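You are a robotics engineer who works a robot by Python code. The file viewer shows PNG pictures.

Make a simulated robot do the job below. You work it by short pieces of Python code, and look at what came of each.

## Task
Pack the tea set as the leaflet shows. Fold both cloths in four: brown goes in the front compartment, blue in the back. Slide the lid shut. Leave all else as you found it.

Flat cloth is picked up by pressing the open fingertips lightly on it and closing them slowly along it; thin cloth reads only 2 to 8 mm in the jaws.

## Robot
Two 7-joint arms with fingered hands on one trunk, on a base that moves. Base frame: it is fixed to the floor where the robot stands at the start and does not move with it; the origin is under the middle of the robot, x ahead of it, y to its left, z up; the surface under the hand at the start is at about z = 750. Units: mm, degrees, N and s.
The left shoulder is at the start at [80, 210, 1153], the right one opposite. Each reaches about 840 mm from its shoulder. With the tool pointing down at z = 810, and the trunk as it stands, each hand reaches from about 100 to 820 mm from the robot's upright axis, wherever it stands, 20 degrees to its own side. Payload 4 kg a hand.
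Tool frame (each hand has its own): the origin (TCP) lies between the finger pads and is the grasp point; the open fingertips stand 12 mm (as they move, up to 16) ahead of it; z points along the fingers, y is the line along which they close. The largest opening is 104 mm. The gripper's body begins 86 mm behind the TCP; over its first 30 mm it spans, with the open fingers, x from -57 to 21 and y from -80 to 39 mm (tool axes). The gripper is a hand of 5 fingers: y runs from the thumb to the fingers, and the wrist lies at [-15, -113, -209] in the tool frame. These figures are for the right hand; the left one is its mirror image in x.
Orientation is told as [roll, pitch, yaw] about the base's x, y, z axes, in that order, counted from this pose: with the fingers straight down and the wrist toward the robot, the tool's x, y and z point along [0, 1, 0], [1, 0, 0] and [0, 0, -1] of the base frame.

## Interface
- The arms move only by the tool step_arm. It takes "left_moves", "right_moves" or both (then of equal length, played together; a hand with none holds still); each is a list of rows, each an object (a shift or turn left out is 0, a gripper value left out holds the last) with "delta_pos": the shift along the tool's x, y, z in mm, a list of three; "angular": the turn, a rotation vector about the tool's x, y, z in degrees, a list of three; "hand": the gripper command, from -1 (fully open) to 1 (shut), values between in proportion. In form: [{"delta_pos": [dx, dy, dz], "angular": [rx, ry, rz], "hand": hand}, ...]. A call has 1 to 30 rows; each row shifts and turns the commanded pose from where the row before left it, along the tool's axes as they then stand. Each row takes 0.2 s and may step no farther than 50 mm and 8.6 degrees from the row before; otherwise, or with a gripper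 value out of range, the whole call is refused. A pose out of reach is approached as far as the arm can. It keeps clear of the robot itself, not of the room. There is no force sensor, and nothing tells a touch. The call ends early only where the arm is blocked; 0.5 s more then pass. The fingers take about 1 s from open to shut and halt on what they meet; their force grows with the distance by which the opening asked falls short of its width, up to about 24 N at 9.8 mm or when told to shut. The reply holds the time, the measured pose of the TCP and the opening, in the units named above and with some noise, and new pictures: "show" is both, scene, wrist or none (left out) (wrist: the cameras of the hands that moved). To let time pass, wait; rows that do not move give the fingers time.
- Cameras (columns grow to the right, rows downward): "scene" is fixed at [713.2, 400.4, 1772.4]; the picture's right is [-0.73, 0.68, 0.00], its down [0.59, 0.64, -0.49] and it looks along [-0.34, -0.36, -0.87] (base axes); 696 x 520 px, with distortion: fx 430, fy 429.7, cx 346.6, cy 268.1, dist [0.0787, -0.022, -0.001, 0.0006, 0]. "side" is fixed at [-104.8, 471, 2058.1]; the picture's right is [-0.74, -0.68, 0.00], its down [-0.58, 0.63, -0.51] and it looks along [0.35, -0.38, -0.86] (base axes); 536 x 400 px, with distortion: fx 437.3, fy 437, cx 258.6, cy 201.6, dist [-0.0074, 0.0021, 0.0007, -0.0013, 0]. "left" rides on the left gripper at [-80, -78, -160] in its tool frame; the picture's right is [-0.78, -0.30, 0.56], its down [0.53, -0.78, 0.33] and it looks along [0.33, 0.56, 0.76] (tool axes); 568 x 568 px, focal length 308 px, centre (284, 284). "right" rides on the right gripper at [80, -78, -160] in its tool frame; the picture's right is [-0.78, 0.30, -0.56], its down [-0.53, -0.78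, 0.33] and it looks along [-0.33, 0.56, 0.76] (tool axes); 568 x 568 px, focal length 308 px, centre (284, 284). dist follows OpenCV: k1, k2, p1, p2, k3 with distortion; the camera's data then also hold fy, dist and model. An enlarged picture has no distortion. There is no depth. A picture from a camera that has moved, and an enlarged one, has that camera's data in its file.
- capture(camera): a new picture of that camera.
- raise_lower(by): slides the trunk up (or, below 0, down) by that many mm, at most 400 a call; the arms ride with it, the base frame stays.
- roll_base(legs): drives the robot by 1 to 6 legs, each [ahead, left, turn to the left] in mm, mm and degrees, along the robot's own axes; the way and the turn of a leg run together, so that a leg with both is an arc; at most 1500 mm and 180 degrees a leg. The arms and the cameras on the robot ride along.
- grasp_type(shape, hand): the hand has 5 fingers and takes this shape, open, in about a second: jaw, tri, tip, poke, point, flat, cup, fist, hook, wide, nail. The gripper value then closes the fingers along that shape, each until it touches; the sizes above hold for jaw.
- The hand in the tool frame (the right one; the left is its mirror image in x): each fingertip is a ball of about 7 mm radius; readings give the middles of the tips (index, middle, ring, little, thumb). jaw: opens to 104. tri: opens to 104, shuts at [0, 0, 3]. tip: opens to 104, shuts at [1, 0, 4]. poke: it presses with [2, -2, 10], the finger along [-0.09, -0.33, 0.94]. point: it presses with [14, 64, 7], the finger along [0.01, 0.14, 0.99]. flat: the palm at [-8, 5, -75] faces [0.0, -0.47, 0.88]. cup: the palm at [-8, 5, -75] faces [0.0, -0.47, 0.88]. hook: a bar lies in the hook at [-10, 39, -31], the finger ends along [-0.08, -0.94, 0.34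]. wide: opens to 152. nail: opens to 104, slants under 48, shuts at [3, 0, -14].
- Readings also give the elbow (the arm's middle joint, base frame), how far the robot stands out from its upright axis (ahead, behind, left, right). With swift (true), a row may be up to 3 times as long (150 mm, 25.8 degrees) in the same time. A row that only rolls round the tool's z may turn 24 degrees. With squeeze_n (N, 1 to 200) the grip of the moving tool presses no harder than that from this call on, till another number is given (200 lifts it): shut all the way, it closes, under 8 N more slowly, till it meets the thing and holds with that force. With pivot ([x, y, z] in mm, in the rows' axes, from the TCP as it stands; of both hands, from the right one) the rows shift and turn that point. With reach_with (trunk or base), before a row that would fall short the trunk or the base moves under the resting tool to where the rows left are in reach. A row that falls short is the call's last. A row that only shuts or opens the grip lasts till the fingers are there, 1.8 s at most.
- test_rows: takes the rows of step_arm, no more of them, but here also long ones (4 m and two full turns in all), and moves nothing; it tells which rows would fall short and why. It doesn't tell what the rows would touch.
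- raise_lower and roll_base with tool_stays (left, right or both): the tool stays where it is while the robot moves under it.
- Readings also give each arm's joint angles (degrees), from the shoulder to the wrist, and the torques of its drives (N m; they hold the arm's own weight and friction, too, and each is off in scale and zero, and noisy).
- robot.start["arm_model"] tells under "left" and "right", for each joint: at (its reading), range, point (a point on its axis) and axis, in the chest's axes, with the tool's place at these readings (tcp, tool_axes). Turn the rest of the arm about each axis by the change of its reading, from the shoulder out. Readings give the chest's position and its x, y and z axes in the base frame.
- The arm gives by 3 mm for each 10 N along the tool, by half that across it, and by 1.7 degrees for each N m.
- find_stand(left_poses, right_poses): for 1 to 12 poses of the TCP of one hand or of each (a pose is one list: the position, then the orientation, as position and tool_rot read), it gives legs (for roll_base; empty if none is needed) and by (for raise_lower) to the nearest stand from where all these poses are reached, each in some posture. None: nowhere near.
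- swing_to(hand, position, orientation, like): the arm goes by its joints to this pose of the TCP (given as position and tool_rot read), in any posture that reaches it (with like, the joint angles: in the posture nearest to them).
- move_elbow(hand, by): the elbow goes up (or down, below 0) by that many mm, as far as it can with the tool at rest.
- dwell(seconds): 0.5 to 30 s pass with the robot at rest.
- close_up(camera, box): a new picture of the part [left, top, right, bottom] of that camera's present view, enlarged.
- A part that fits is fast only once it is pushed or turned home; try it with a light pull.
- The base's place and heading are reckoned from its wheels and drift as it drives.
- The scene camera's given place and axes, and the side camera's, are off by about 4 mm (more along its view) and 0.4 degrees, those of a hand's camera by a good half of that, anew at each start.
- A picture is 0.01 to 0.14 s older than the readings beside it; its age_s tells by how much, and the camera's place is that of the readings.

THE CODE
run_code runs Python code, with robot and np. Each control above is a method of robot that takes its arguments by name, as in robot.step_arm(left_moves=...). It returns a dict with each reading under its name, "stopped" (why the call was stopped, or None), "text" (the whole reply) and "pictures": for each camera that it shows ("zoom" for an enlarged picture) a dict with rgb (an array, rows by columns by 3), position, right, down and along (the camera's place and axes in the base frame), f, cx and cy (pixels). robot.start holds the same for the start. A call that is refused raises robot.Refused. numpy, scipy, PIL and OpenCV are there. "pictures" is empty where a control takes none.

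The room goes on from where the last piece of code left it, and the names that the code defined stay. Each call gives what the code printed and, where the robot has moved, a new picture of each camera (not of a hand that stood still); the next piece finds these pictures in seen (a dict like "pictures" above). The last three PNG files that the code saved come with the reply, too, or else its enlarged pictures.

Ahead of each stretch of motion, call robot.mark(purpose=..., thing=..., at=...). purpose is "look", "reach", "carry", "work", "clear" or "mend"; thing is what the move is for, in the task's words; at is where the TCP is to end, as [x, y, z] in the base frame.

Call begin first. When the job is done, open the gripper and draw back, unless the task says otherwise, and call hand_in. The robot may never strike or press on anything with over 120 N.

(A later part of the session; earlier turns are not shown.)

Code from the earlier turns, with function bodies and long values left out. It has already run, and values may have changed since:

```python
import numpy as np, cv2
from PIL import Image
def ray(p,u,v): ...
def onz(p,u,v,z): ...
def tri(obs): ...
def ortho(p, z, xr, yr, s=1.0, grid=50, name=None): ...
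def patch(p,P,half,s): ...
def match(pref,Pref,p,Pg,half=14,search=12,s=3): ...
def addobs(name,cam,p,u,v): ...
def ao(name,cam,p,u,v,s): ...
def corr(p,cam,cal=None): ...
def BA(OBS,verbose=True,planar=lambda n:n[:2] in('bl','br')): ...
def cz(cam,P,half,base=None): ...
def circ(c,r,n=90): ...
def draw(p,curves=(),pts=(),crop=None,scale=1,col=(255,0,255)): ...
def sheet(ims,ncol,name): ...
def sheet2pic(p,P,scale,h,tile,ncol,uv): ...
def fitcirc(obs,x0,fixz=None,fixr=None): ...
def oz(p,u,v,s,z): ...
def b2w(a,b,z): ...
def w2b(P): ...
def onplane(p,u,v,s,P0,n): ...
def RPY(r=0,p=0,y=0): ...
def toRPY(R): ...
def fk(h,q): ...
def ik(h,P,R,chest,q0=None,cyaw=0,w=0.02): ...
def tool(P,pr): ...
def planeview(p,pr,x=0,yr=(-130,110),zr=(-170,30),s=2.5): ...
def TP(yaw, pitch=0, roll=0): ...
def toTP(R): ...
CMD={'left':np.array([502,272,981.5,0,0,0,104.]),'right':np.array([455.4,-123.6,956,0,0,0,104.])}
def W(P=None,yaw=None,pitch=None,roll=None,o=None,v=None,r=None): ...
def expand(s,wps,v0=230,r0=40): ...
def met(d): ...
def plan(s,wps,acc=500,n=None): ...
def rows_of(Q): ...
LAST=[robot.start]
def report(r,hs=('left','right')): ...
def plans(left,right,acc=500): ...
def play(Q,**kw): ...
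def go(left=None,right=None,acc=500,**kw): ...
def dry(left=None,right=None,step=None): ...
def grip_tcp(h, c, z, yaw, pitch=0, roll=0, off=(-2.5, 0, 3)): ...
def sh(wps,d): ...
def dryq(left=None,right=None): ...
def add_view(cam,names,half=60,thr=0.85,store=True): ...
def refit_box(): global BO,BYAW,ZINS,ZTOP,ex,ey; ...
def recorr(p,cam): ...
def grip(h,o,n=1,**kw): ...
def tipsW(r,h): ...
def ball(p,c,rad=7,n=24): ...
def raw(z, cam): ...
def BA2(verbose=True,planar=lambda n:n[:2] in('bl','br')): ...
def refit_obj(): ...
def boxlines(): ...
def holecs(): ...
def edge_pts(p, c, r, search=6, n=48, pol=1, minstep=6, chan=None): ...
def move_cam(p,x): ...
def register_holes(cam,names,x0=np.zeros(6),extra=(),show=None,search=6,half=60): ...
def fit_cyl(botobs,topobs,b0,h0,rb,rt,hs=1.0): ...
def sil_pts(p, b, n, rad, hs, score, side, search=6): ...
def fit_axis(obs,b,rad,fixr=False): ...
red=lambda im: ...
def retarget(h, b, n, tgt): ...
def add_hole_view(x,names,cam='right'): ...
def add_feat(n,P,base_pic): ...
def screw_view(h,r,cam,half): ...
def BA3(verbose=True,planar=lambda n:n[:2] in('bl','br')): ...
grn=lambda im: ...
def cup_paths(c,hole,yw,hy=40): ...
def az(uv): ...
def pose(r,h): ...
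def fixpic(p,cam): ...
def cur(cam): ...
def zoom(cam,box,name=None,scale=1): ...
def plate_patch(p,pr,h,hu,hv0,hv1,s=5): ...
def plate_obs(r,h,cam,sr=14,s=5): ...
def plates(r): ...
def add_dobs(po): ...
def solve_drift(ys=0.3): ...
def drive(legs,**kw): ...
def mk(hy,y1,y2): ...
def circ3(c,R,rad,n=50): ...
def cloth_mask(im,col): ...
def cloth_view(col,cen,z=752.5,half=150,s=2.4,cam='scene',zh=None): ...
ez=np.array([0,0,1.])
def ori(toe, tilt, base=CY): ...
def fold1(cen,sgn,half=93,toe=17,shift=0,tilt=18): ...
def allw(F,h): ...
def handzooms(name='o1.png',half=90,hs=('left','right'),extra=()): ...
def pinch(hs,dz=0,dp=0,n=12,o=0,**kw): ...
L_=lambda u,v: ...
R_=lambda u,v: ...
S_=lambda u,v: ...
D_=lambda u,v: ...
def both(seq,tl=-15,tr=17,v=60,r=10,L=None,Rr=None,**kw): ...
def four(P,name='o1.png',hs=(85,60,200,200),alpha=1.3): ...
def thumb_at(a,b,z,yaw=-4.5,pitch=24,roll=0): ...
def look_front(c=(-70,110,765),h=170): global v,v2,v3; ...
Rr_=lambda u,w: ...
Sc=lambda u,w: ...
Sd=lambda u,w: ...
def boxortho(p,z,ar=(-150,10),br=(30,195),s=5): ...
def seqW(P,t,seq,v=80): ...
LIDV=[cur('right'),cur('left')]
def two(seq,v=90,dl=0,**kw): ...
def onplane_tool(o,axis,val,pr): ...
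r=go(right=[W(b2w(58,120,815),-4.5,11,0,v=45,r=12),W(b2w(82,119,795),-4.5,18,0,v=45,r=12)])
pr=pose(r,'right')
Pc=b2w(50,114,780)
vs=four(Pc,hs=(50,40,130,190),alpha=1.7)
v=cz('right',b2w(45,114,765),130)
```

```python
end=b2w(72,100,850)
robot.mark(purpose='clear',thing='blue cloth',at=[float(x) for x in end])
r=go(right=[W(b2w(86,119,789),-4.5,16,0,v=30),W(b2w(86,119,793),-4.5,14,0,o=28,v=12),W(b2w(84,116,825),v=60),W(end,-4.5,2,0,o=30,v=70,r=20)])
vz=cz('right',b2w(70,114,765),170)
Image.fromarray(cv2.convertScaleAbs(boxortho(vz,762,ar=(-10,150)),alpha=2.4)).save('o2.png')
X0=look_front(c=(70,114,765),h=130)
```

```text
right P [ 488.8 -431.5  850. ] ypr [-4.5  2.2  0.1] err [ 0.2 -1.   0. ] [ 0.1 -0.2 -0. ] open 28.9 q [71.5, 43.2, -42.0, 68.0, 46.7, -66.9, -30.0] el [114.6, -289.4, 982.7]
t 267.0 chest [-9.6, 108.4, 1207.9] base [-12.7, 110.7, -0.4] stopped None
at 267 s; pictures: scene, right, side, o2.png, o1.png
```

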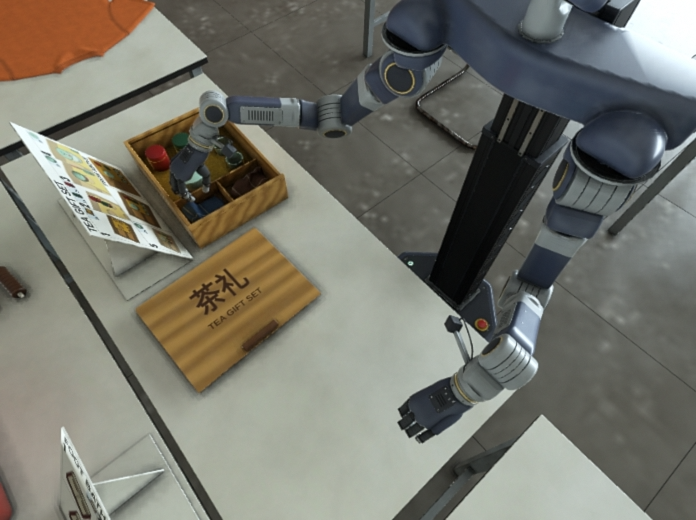

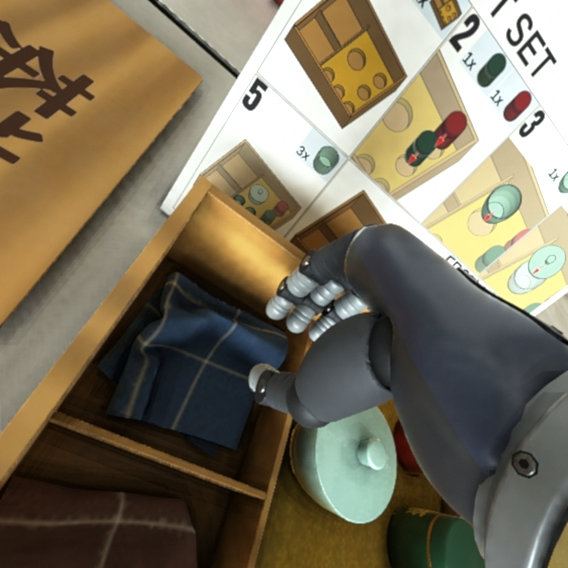

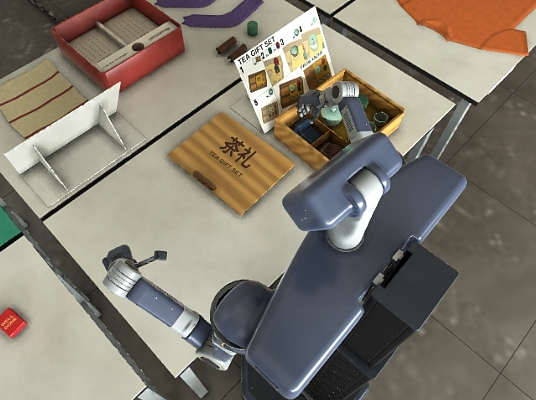

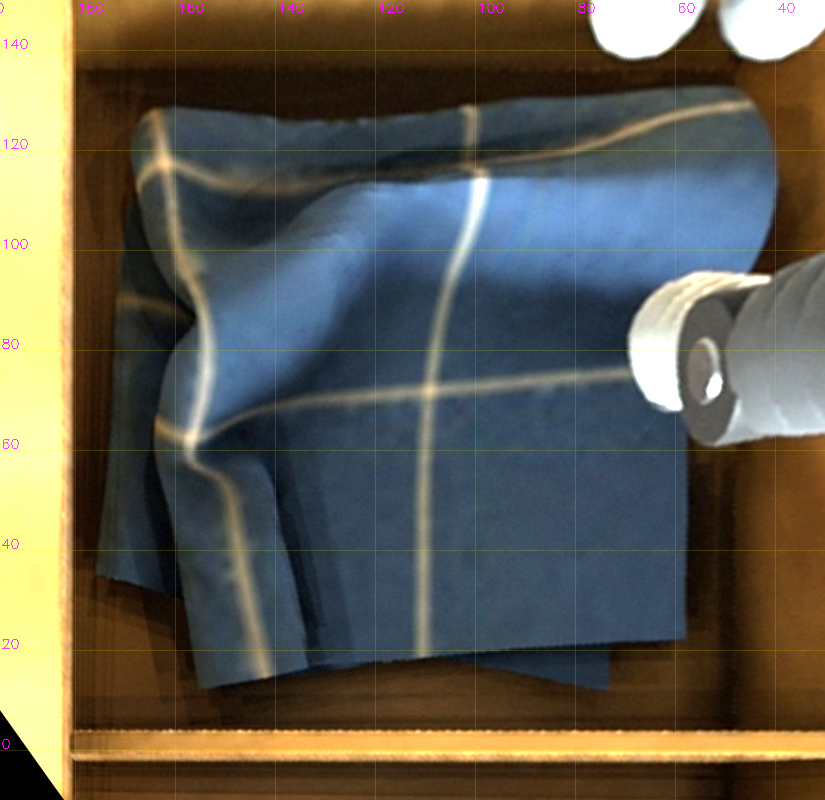

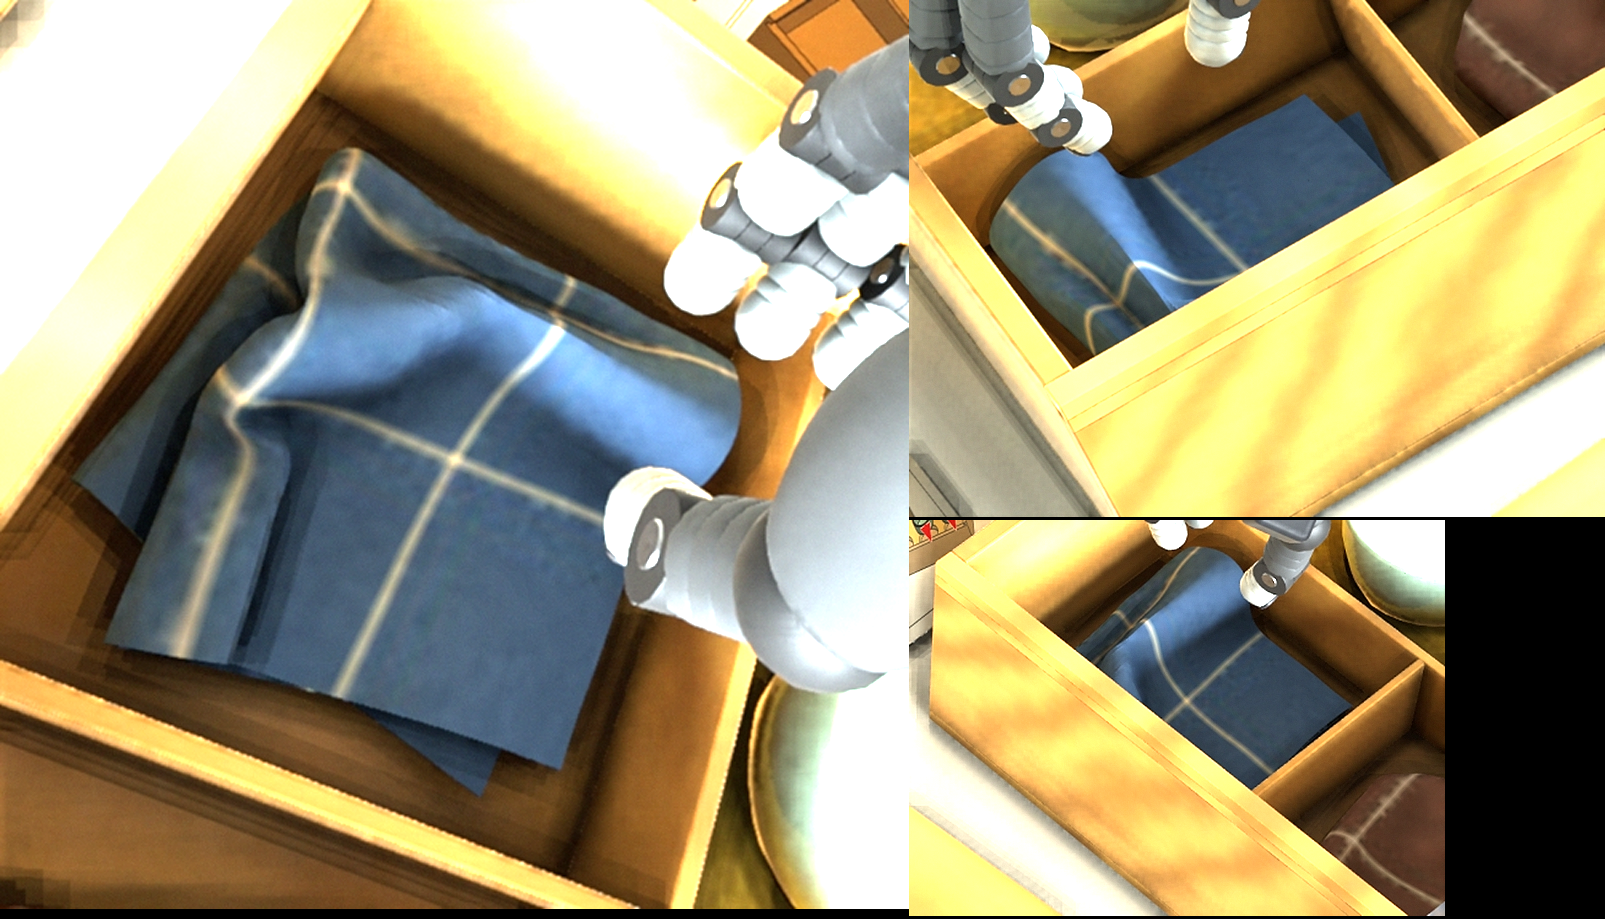

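```python
for n,obs in [('crease mid',[Rr_(556,322),Sc(1122,302),Sd(1142,620)]),('crease end',[Rr_(738,375),Sc(1006,203),Sd(1197,549)])]:
    X,res=tri(obs); print(n,np.round(w2b(X),1),np.round(res,1))
sc,sd=cur('scene'),cur('side')
sheet([ortho(p,0,(-1100,500),(-1500,600),s=0.45,grid=200) for p in (sc,sd)],2,'o1.png')
Pl=np.array([605,-150,770.5])
lv={'scene':cz('scene',Pl,125),'side':cz('side',Pl,95)}
sheet([ortho(p,770.5,(400,810),(-320,20),s=2.4,grid=50) for p in lv.values()],2,'o2.png')
```

```text
crease mid [108.  103.9 776.7] [0.6 2.4 3. ]
crease end [118.4  56.3 781.4] [1.2 0.5 0.9]
at 267 s; pictures: o1.png, o2.png
```

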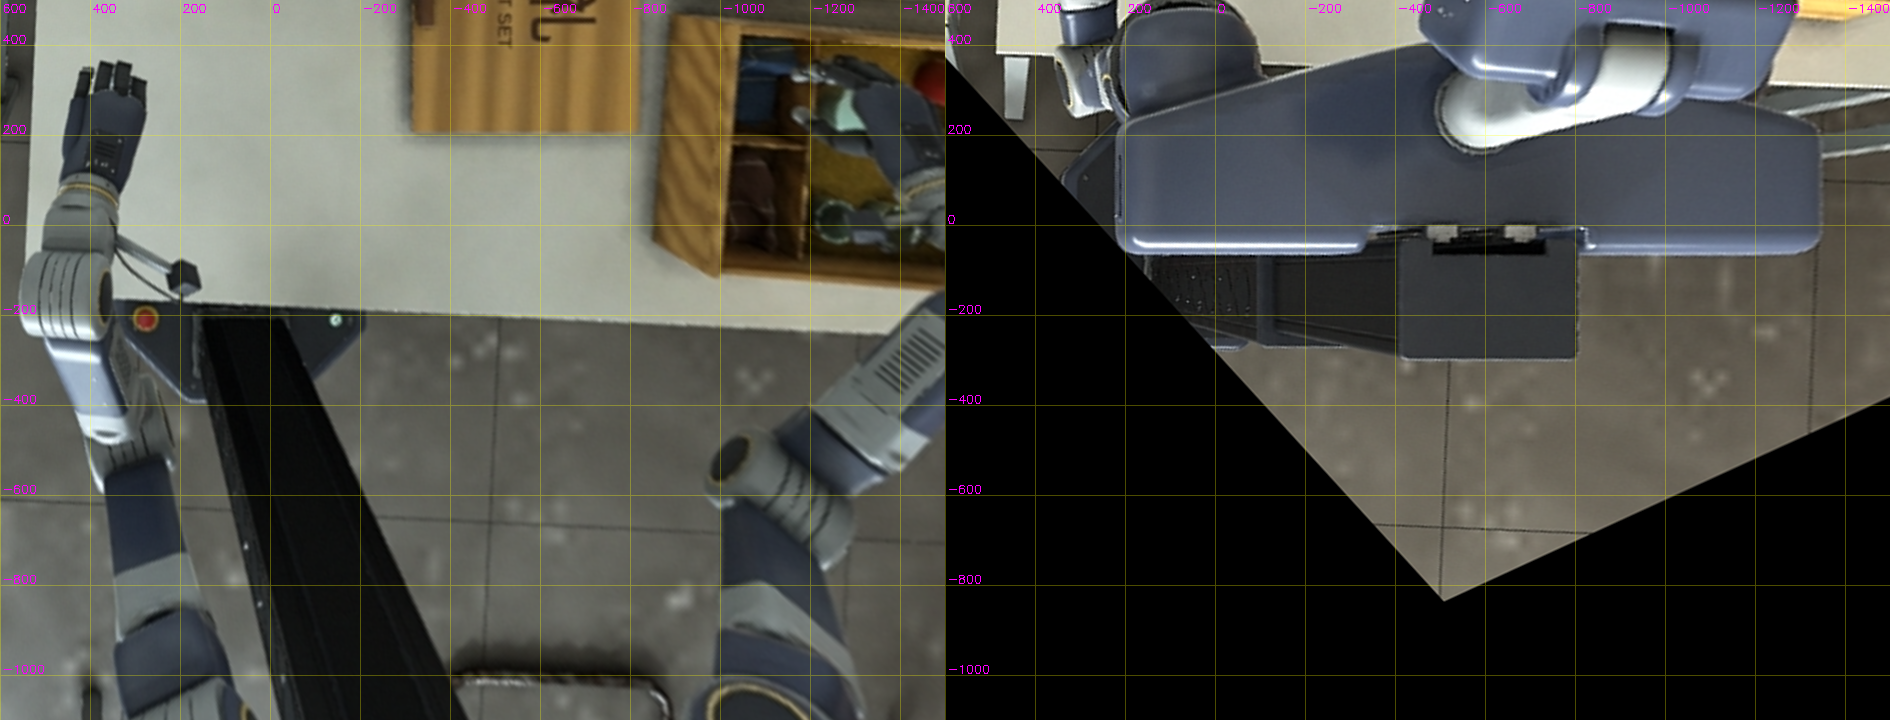

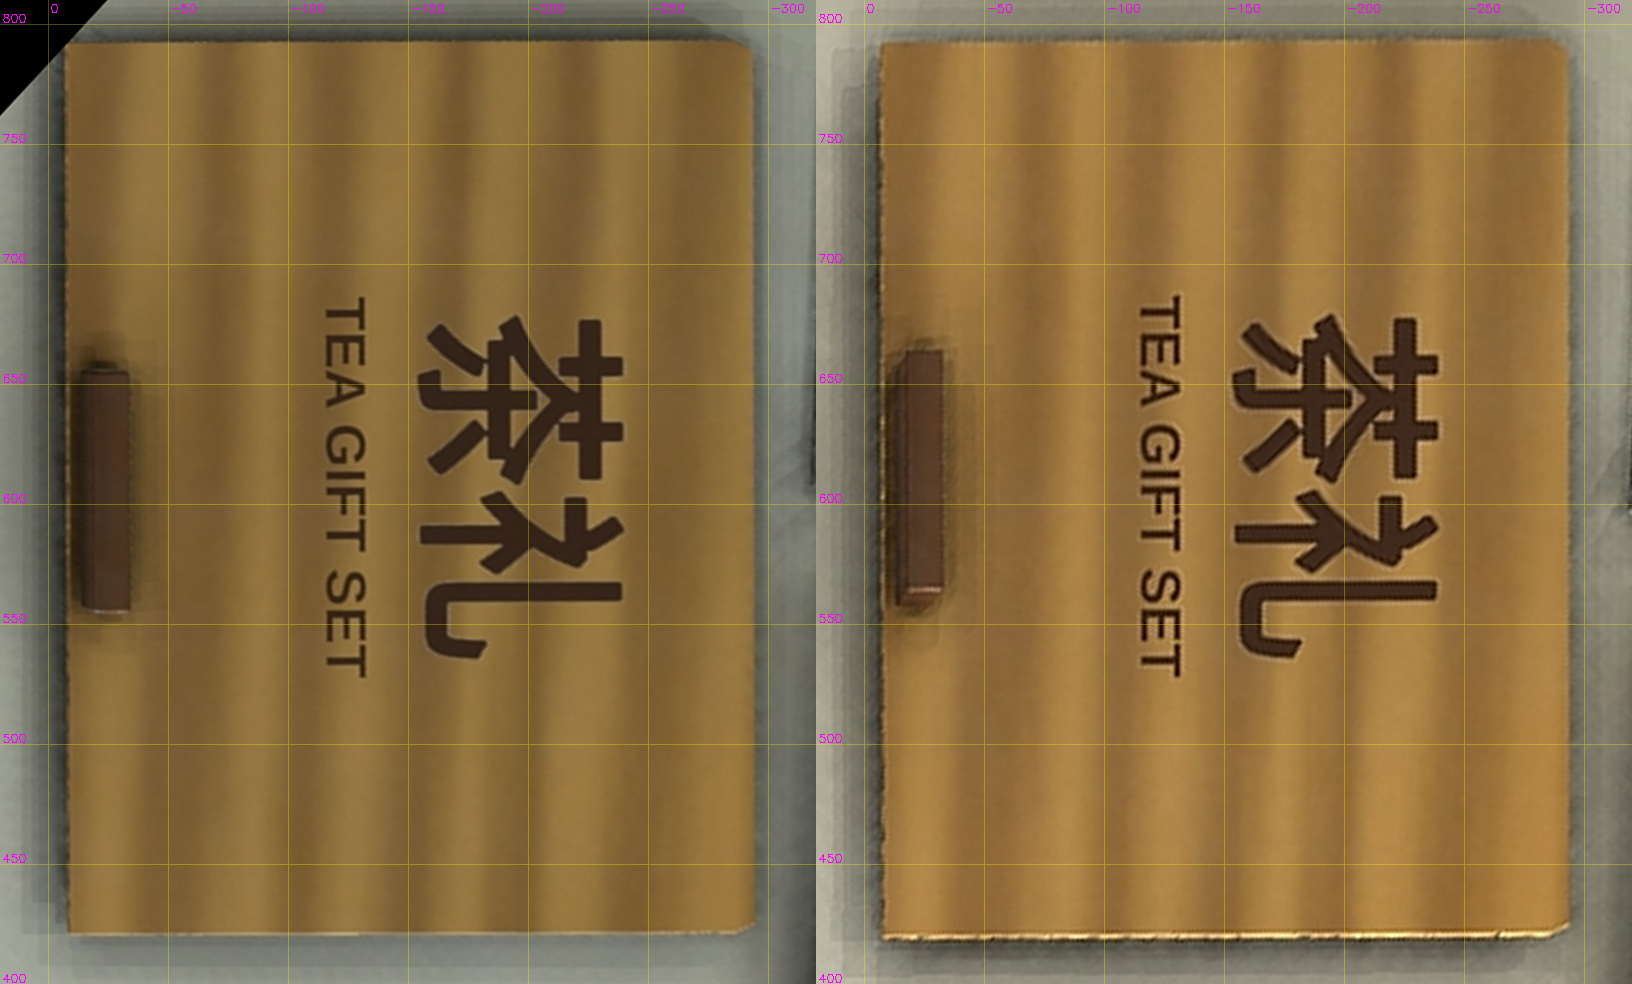

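```python
a=robot.close_up(camera='scene',box=[340,0,696,266])['pictures']['zoom']['rgb']
b=cz('left',np.array([605,-15,770.]),110); c=cz('left',np.array([740,-15,765.]),45); d=cz('side',np.array([605,-20,775.]),25)
sheet([a,b['rgb'],c['rgb'],d['rgb']],2,'o1.png')
for h in ('left','right'): print(h,[j['range'] for j in robot.start['arm_model'][h]['joints']] if 'joints' in robot.start['arm_model'][h] else robot.start['arm_model'][h])
```

```text
left {'at': [14.88, 42.94, -0.96, 108.42, 9.94, -114.73, -6.8], 'range': [[-107.0, 107.0], [-66.0, 124.0], [-147.0, 147.0], [2.0, 147.0], [-164.0, 164.0], [-115.0, 115.0], [-172.0, 172.0]], 'point': [[76.9, 209.4, 70.4], [77.1, 209.4, 0.4], [136.5, 225.2, -65.3], [261.0, 258.6, -232.4], [288.6, 264.5, -138.5], [383.5, 286.3, 40.8], [425.8, 286.4, -14.9]], 'axis': [[-0.0025, -0.0005, 1.0], [0.2568, -0.9665, 0.0002], [-0.6602, -0.1753, 0.7304], [0.2449, -0.9695, -0.0113], [-0.4651, -0.1072, -0.8788], [0.0943, -0.993, 0.0712], [-0.6049, -0.0004, 0.7963]], 'slides': [False, False, False, False, False, False, False], 'tcp': [497.8, 271.4, -168.0], 'tool_axes': [[-0.0001, 1.0, 0.0004], [1.0, 0.0001, 0.0039], [0.0039, 0.0004, -1.0]]}
right {'at': [-21.87, 33.72, 7.63, 119.07, -14.04, -115.34, 3.84], 'range': [[-107.0, 107.0], [-66.0, 124.0], [-147.0, 147.0], [2.0, 147.0], [-164.0, 164.0], [-115.0, 115.0], [-172.0, 172.0]], 'point': [[76.9, -210.6, 70.2], [77.1, -210.6, 0.2], [123.7, -191.9, -74.5], [216.0, -152.1, -260.0], [243.2, -151.8, -165.7], [336.9, -139.5, 15.0], [379.2, -139.5, -40.7]], 'axis': [[0.0025, 0.0005, -1.0], [0.3725, -0.928, 0.0005], [0.5173, 0.2072, -0.8304], [0.267, -0.9609, -0.0735], [0.4593, 0.0598, 0.8863], [0.0534, -0.9978, 0.0397], [0.6048, 0.0007, -0.7964]], 'slides': [False, False, False, False, False, False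, False], 'tcp': [451.1, -124.4, -193.7], 'tool_axes': [[-0.0001, 1.0, 0.0009], [1.0, 0.0001, 0.0038], [0.0038, 0.0009, -1.0]]}
at 267 s; pictures: o1.png
```

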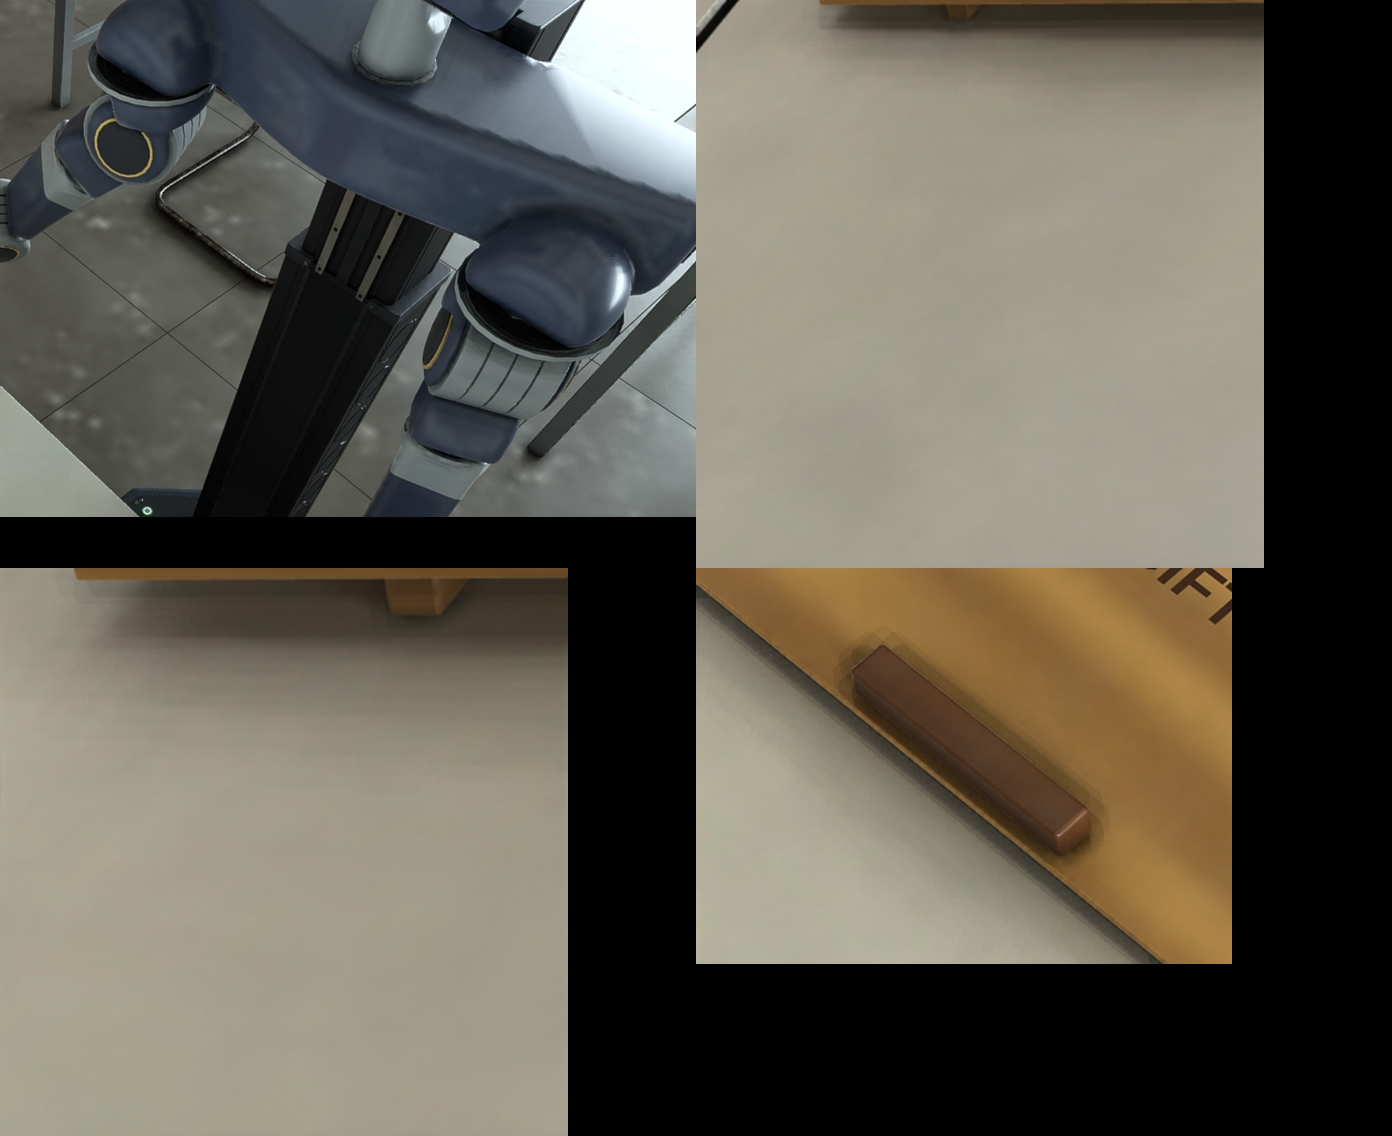

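```python
print('leg',np.round(onz(sc,613,233,0)),'leg2',np.round(onz(sc,371,53,0)),'chair',np.round(onz(sc,421,102,0)),np.round(onz(sc,475,146,0)))
for z in (750,): print('rear table',[np.round(onz(sc,u,w,z)).tolist() for u,w in [(696,120),(571,120),(690,55),(630,30)]])
e=cz('scene',np.array([605,-20,775.]),25)
ims=[cv2.convertScaleAbs(cv2.resize(p['rgb'],None,fx=s,fy=s,interpolation=cv2.INTER_CUBIC),alpha=1.7) for p,s in((e,1.3),(d,1.7))]
sheet(ims,2,'o1.png'); print([i.shape for i in ims])
Image.fromarray(cv2.resize(LIDV[1]['rgb'][0:110,330:568],None,fx=6,fy=6,interpolation=cv2.INTER_CUBIC)).save('o2.png')
```

```text
leg [-1041.   405.     0.] leg2 [-1167. -1384.     0.] chair [-1067.  -858.     0.] [-1021.  -413.     0.]
rear table [[-870.0, 345.0, 750.0], [-598.0, 73.0, 750.0], [-1159.0, 176.0, 750.0], [-1147.0, -45.0, 750.0]]
[(672, 905, 3), (673, 911, 3)]
at 267 s; pictures: o1.png, o2.png
```

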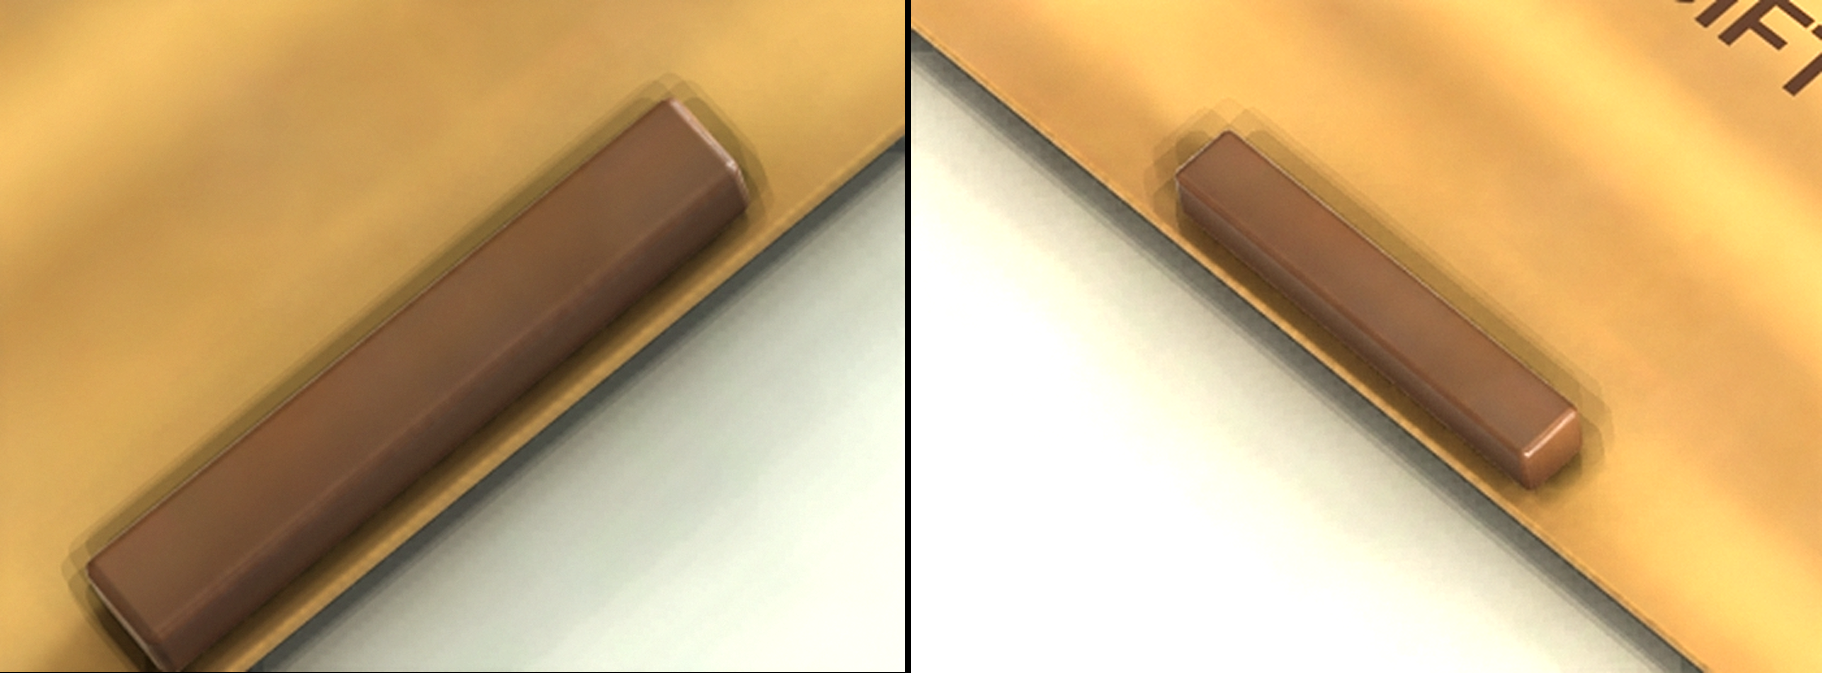

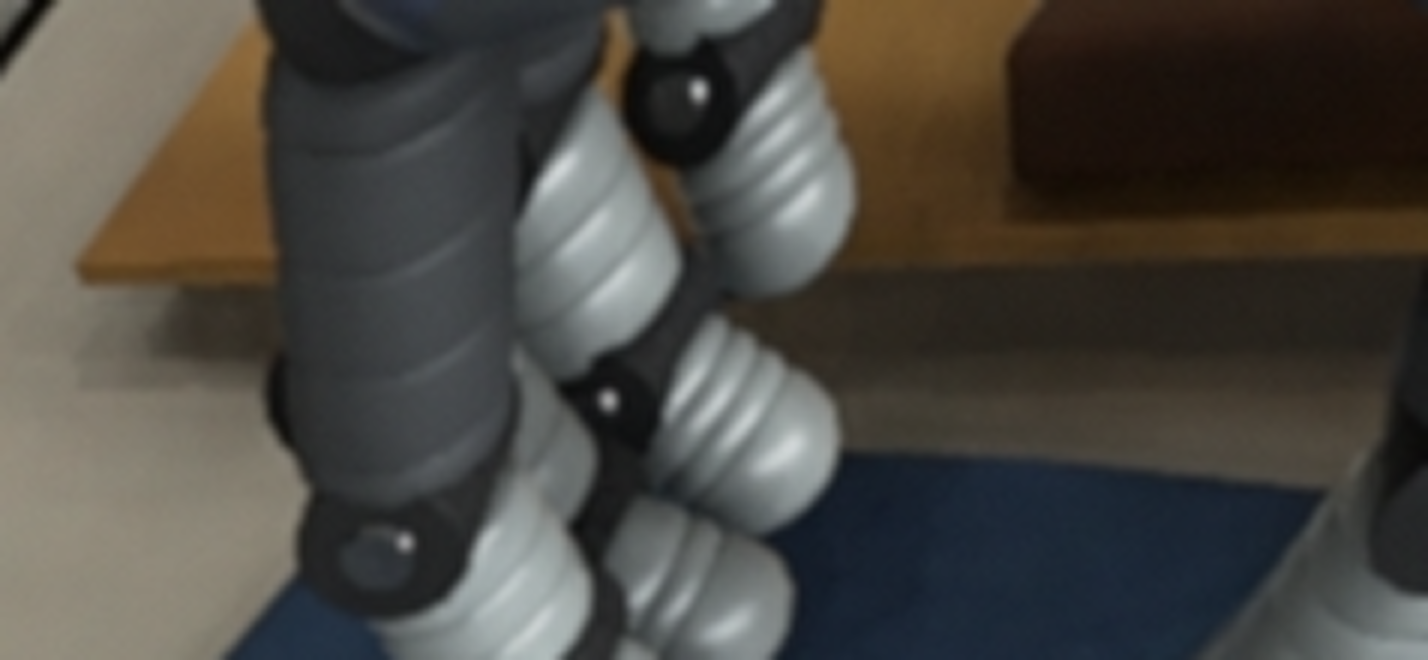

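```python
E=lambda u,w:(e,u/1.3,w/1.3); Dd=lambda u,w:(d,(u-911)/1.7,w/1.7)
for n,obs in [('far-in',[E(88,568),Dd(1228,130)]),('near-in',[E(672,97),Dd(1574,408)]),('near-out',[E(735,168),Dd(1525,457)]),('far-out',[E(155,642),Dd(1176,178)]),('base near-out',[E(750,206),Dd(1533,490)])]:
    X,res=tri(obs); print(n,np.round(X,1),np.round(res,1))
print('edge',[np.round(onz(*o,770.5),1) for o in (E(560,412),Dd(1350,385))])
pl=LIDV[1]
for n,(u,w) in [('top edge',(1200,232)),('bottom edge',(1200,262))]:
    dv=ray(pl,330+(u+0.5)/6-0.5,(w+0.5)/6-0.5); t=(-8.3-pl['position'][1])/dv[1]; print(n,np.round(pl['position']+t*dv,1))
for pit in (0,15,30):
  for bx,by,cz_ in [(-12,110,1208),(-12,110,1153),(40,-50,1208),(40,-50,1153),(60,-100,1153),(0,-100,1153),(0,0,1130)]:
    q,err,pts=ik('left',[606,-21,780],TP(-90,pit,0),np.array([bx+3,by,cz_]),q0=LAST[0]['left_joint angles']); print(pit,(bx,by,cz_),np.round(q),round(err,1),np.round(pts[3]))
```

```text
far-in [655.7 -27.4 783.3] [0.3 0.3]
near-in [557.4 -27.4 784.3] [0.2 0.2]
near-out [557.3 -13.8 782.6] [0. 0.]
far-out [655.2 -12.9 782.8] [0. 0.]
base near-out [557.2 -13.9 769.7] [0.5 0.5]
edge [array([594.9,  -7.1, 770.5]), array([601.1,  -6.9, 770.5])]
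top edge [632.6  -8.3 772.6]
bottom edge [632.6  -8.3 769.5]
0 (-12, 110, 1208) [-23.  68.   2.   2.  38. -55. -85.] 25.7 [ 317.  213. 1078.]
0 (-12, 110, 1153) [-23.  73.   2.   2.  37. -62. -81.] 13.8 [ 328.  211. 1048.]
0 (40, -50, 1208) [ -3.  47. -12.  40.  46. -80. -84.] 0.0 [326. 152. 990.]
0 (40, -50, 1153) [ -2.  48. -14.  48.  47. -87. -77.] 0.0 [332. 158. 940.]
0 (60, -100, 1153) [  6.  43. -15.  57.  47. -93. -79.] 0.0 [331. 134. 922.]
0 (0, -100, 1153) [  1.  57.  -9.  32.  44. -87. -87.] 0.0 [322. 115. 974.]
0 (0, 0, 1130) [-10.  61.  -8.  29.  43. -82. -79.] 0.0 [331. 168. 969.]
15 (-12, 110, 1208) [ -19.   65.   12.    2.   47.  -57. -100.] 24.2 [ 316.  232. 1062.]
15 (-12, 110, 1153) [-18.  70.  10.   2.  46. -63. -95.] 10.1 [ 328.  230. 1031.]
15 (40, -50, 1208) [ -1.  46.  -3.  34.  55. -82. -96.] 0.0 [323. 157. 986.]
15 (40, -50, 1153) [  1.  46.  -6.  45.  56. -87. -87.] 0.0 [322. 163. 930.]
15 (60, -100, 1153) [  8.  41.  -8.  52.  57. -93. -88.] 0.0 [323. 136. 916.]
15 (0, -100, 1153) [  3.  57.   1.  25.  51. -88. -99.] 0.1 [322. 123. 975.]
15 (0, 0, 1130) [ -7.  58.  -0.  28.  53. -82. -89.] 0.0 [323. 180. 955.]
30 (-12, 110, 1208) [ -15.   60.   20.    2.   56.  -61. -113.] 31.7 [ 309.  246. 1044.]
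30 (-12, 110, 1153) [ -15.   65.   19.    2.   54.  -66. -107.] 15.1 [ 322.  246. 1011.]
30 (40, -50, 1208) [   1.   50.   10.   18.   59.  -85. -112.] 0.1 [ 337.  159. 1000.]
30 (40, -50, 1153) [  1.  46.   4.  35.  64. -90. -99.] 0.0 [322. 162. 931.]
30 (60, -100, 1153) [  8.  42.   2.  42.  65. -96. -99.] 0.0 [324. 134. 917.]
30 (0, -100, 1153) [   7.   64.   16.    2.   51.  -88. -115.] 0.4 [ 341.  138. 1007.]
30 (0, 0, 1130) [  -5.   59.   11.   18.   58.  -83. -102.] 0.1 [325. 186. 958.]
at 267 s; pictures: none, as the robot has not moved
```

```python
def ikpath(h,poses,chest,q0,cyaw=0):
    q=q0
    for P,y,p in poses:
        q,err,pts=ik(h,P,TP(y,p,0),np.array(chest,float),q0=q,cyaw=cyaw); print(np.round(P),y,p,np.round(q),round(err,1),'elbow',np.round(pts[3]))
    return q
q=ikpath('left',[([603,-12,840],-90,17),([603,-18,778],-90,17),([603,-18,800],-90,28),([600,10,890],-90,28),([570,50,890],-50,28),([540,80,890],-4.5,28)],(53,-55,1208),LAST[0]['left_joint angles'])
q=ikpath('left',[(b2w(a,0,850),-4.5,p) for a,p in((-440,28),(-400,28),(-300,22),(-200,20),(-135,18))],(-515,-625,1208),q)
print(b2w(-440,0,850)-[540,80,0])
park=[W(b2w(50,100,900),v=120),W([320,-280,965],0,8,0,o=50,v=180,r=20)]
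print(dryq(right=park))
```

```text
[603 -12 840] -90 17 [  3.  43.  -6.  50.  58. -90. -87.] 0.0 elbow [319. 168. 975.]
[603 -18 778] -90 17 [  2.  43.  -6.  38.  59. -83. -97.] 0.0 elbow [319. 163. 975.]
[603 -18 800] -90 28 [   4.   43.   -2.   34.   66.  -87. -102.] 0.0 elbow [321. 167. 976.]
[600  10 890] -90 28 [  7.  43.  -1.  52.  66. -97. -88.] 0.0 elbow [319. 178. 976.]
[570  50 890] -50 28 [  6.  13.   4.  94.  55. -73. -61.] 0.0 elbow [179. 159. 912.]
[540  80 890] -4.5 28 [  7.  -9. -16. 115.  -8. -42.   6.] 0.0 elbow [ 65. 152. 915.]
[ -30. -490.  850.] -4.5 28 [  7. -12. -16. 110.  -9. -33.   6.] 0.0 elbow [-517. -420.  918.]
[  10. -494.  850.] -4.5 28 [  7.  -3. -17. 103.  -9. -35.   9.] 0.0 elbow [-474. -414.  910.]
[ 110. -501.  850.] -4.5 22 [  3.  20. -16.  83.  -5. -44.  12.] 0.0 elbow [-353. -405.  920.]
[ 210. -509.  850.] -4.5 20 [ -1.  41. -15.  54.  -1. -38.  13.] 0.0 elbow [-257. -412.  968.]
[ 275. -514.  850.] -4.5 18 [ -5.  59. -14.  23.   2. -27.  12.] 0.0 elbow [-191. -430. 1037.]
[-569.6 -570.5  850. ]
10 rows: every row is in reach
at 267 s; pictures: scene, side
```

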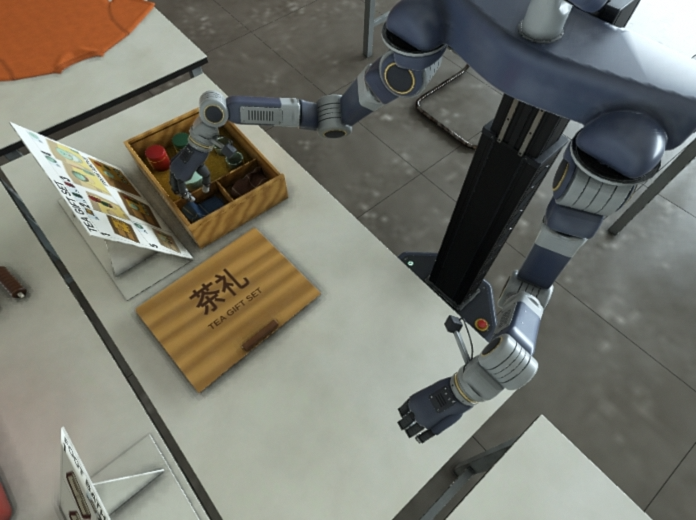

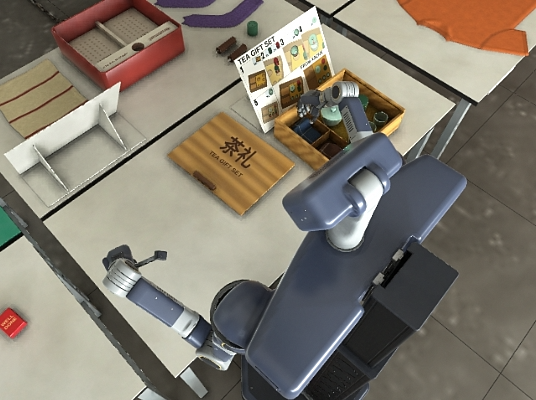

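```python
for yaw,roll in [(85.5,6),(75,6),(65,8)]:
    P=b2w(-121,112,768)
    q,err,pts=ik('right',P,TP(yaw,0,roll),np.array([-9.6,108.4,1208]),q0=[80,60,-50,60,90,-90,-90]); print(yaw,np.round(q),round(err,1),np.round(pts[3]))
    wp=[W(b2w(20,105,890),v=120),W(b2w(-110,112,890),yaw,0,roll,r=40),W(P),W(P+ez*35),W(b2w(-92,126,775))]
    print(dryq(right=wp))
print(np.round(TP(85.5,0,6),2))
vz=cz('scene',b2w(-100,112,765),30); vs_=cz('side',b2w(-100,112,765),30)
sheet([cv2.convertScaleAbs(vz['rgb'],alpha=2.4),cv2.convertScaleAbs(vs_['rgb'],alpha=2)],2,'o1.png')
```

```text
85.5 [  81.   55.  -69.   43.   79. -103. -123.] 0.0 [  88. -343. 1029.]
18 rows: every row is in reach
75 [  85.   53.  -67.   46.   79. -100. -115.] 0.0 [  71. -337. 1020.]
17 rows: every row is in reach
65 [  87.   51.  -66.   48.   79.  -98. -106.] 0.0 [  62. -332. 1014.]
16 rows: every row is in reach
[[-1.   0.1 -0.1]
 [ 0.1  1.   0. ]
 [ 0.1  0.  -1. ]]
at 267 s; pictures: scene, side, o1.png
```

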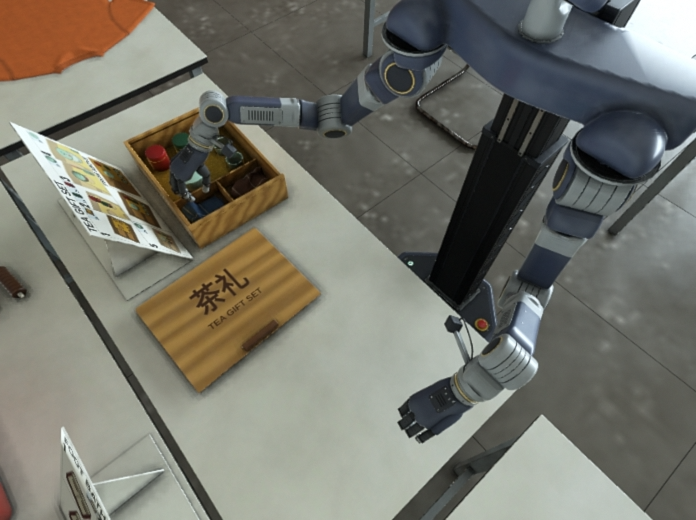

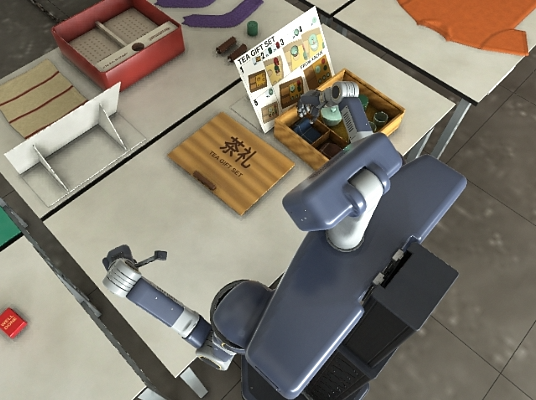

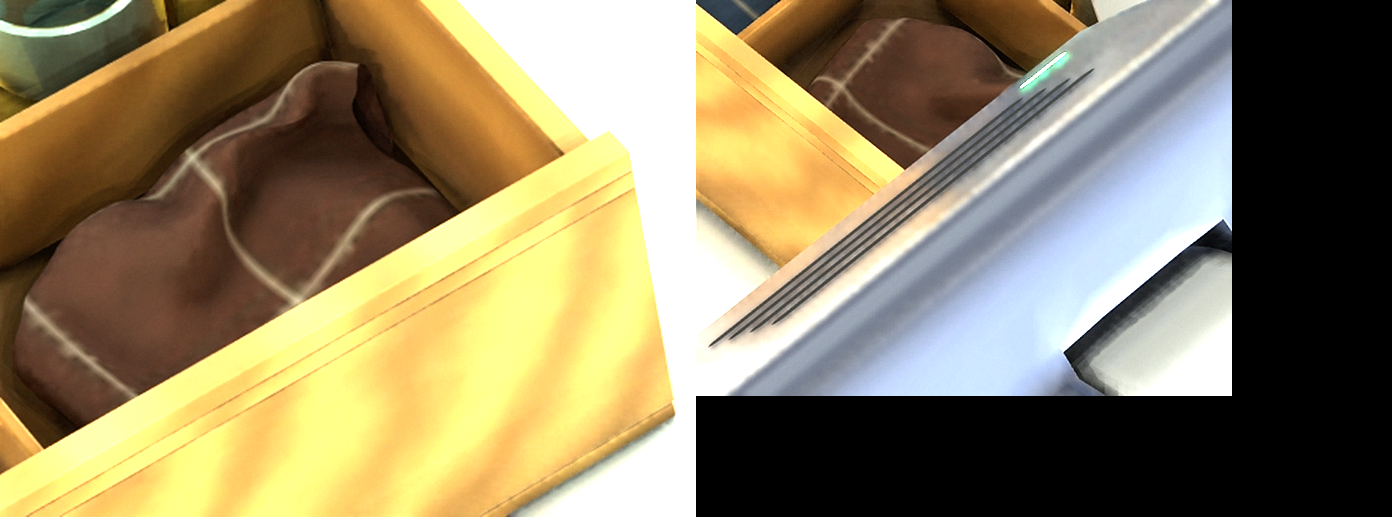

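```python
robot.mark(purpose='mend',thing='brown cloth (lay its top half square)',at=[float(x) for x in b2w(-121,112,770)])
r=go(right=[W(b2w(45,100,888),5,2,0,v=130,r=35),W(b2w(-95,108,890),80,0,6,o=60,v=130,r=38)])
r=robot.grasp_type(shape='tip',hand='right'); LAST[0]=r; CMD['right'][6]=104
print(r['right_fingertips'],r['right_opening'])
pr=pose(r,'right'); vs=four(pr[0]-ez*20,hs=(70,55,130,250),alpha=1.5)
```

```text
right P [ 326.  -411.5  890.5] ypr [80.3  0.5  6. ] err [ 3.3 -1.9  0.5] [ 0.5 -0.1  0.3] open 59.1 q [81.8, 65.4, -66.4, 52.1, 89.7, -111.3, -107.1] el [85.7, -372.3, 1075.8]
t 271.4 chest [-10.6, 107.4, 1207.7] base [-12.7, 110.7, -0.4] stopped None
[[0.4, 57.2, 3.0], [-9.1, -2.6, -43.5], [-24.3, -7.7, -49.6], [-36.4, -9.4, -57.1], [-1.0, -58.6, 2.2]] 104.1
at 272 s; pictures: scene, right, side, o1.png
```

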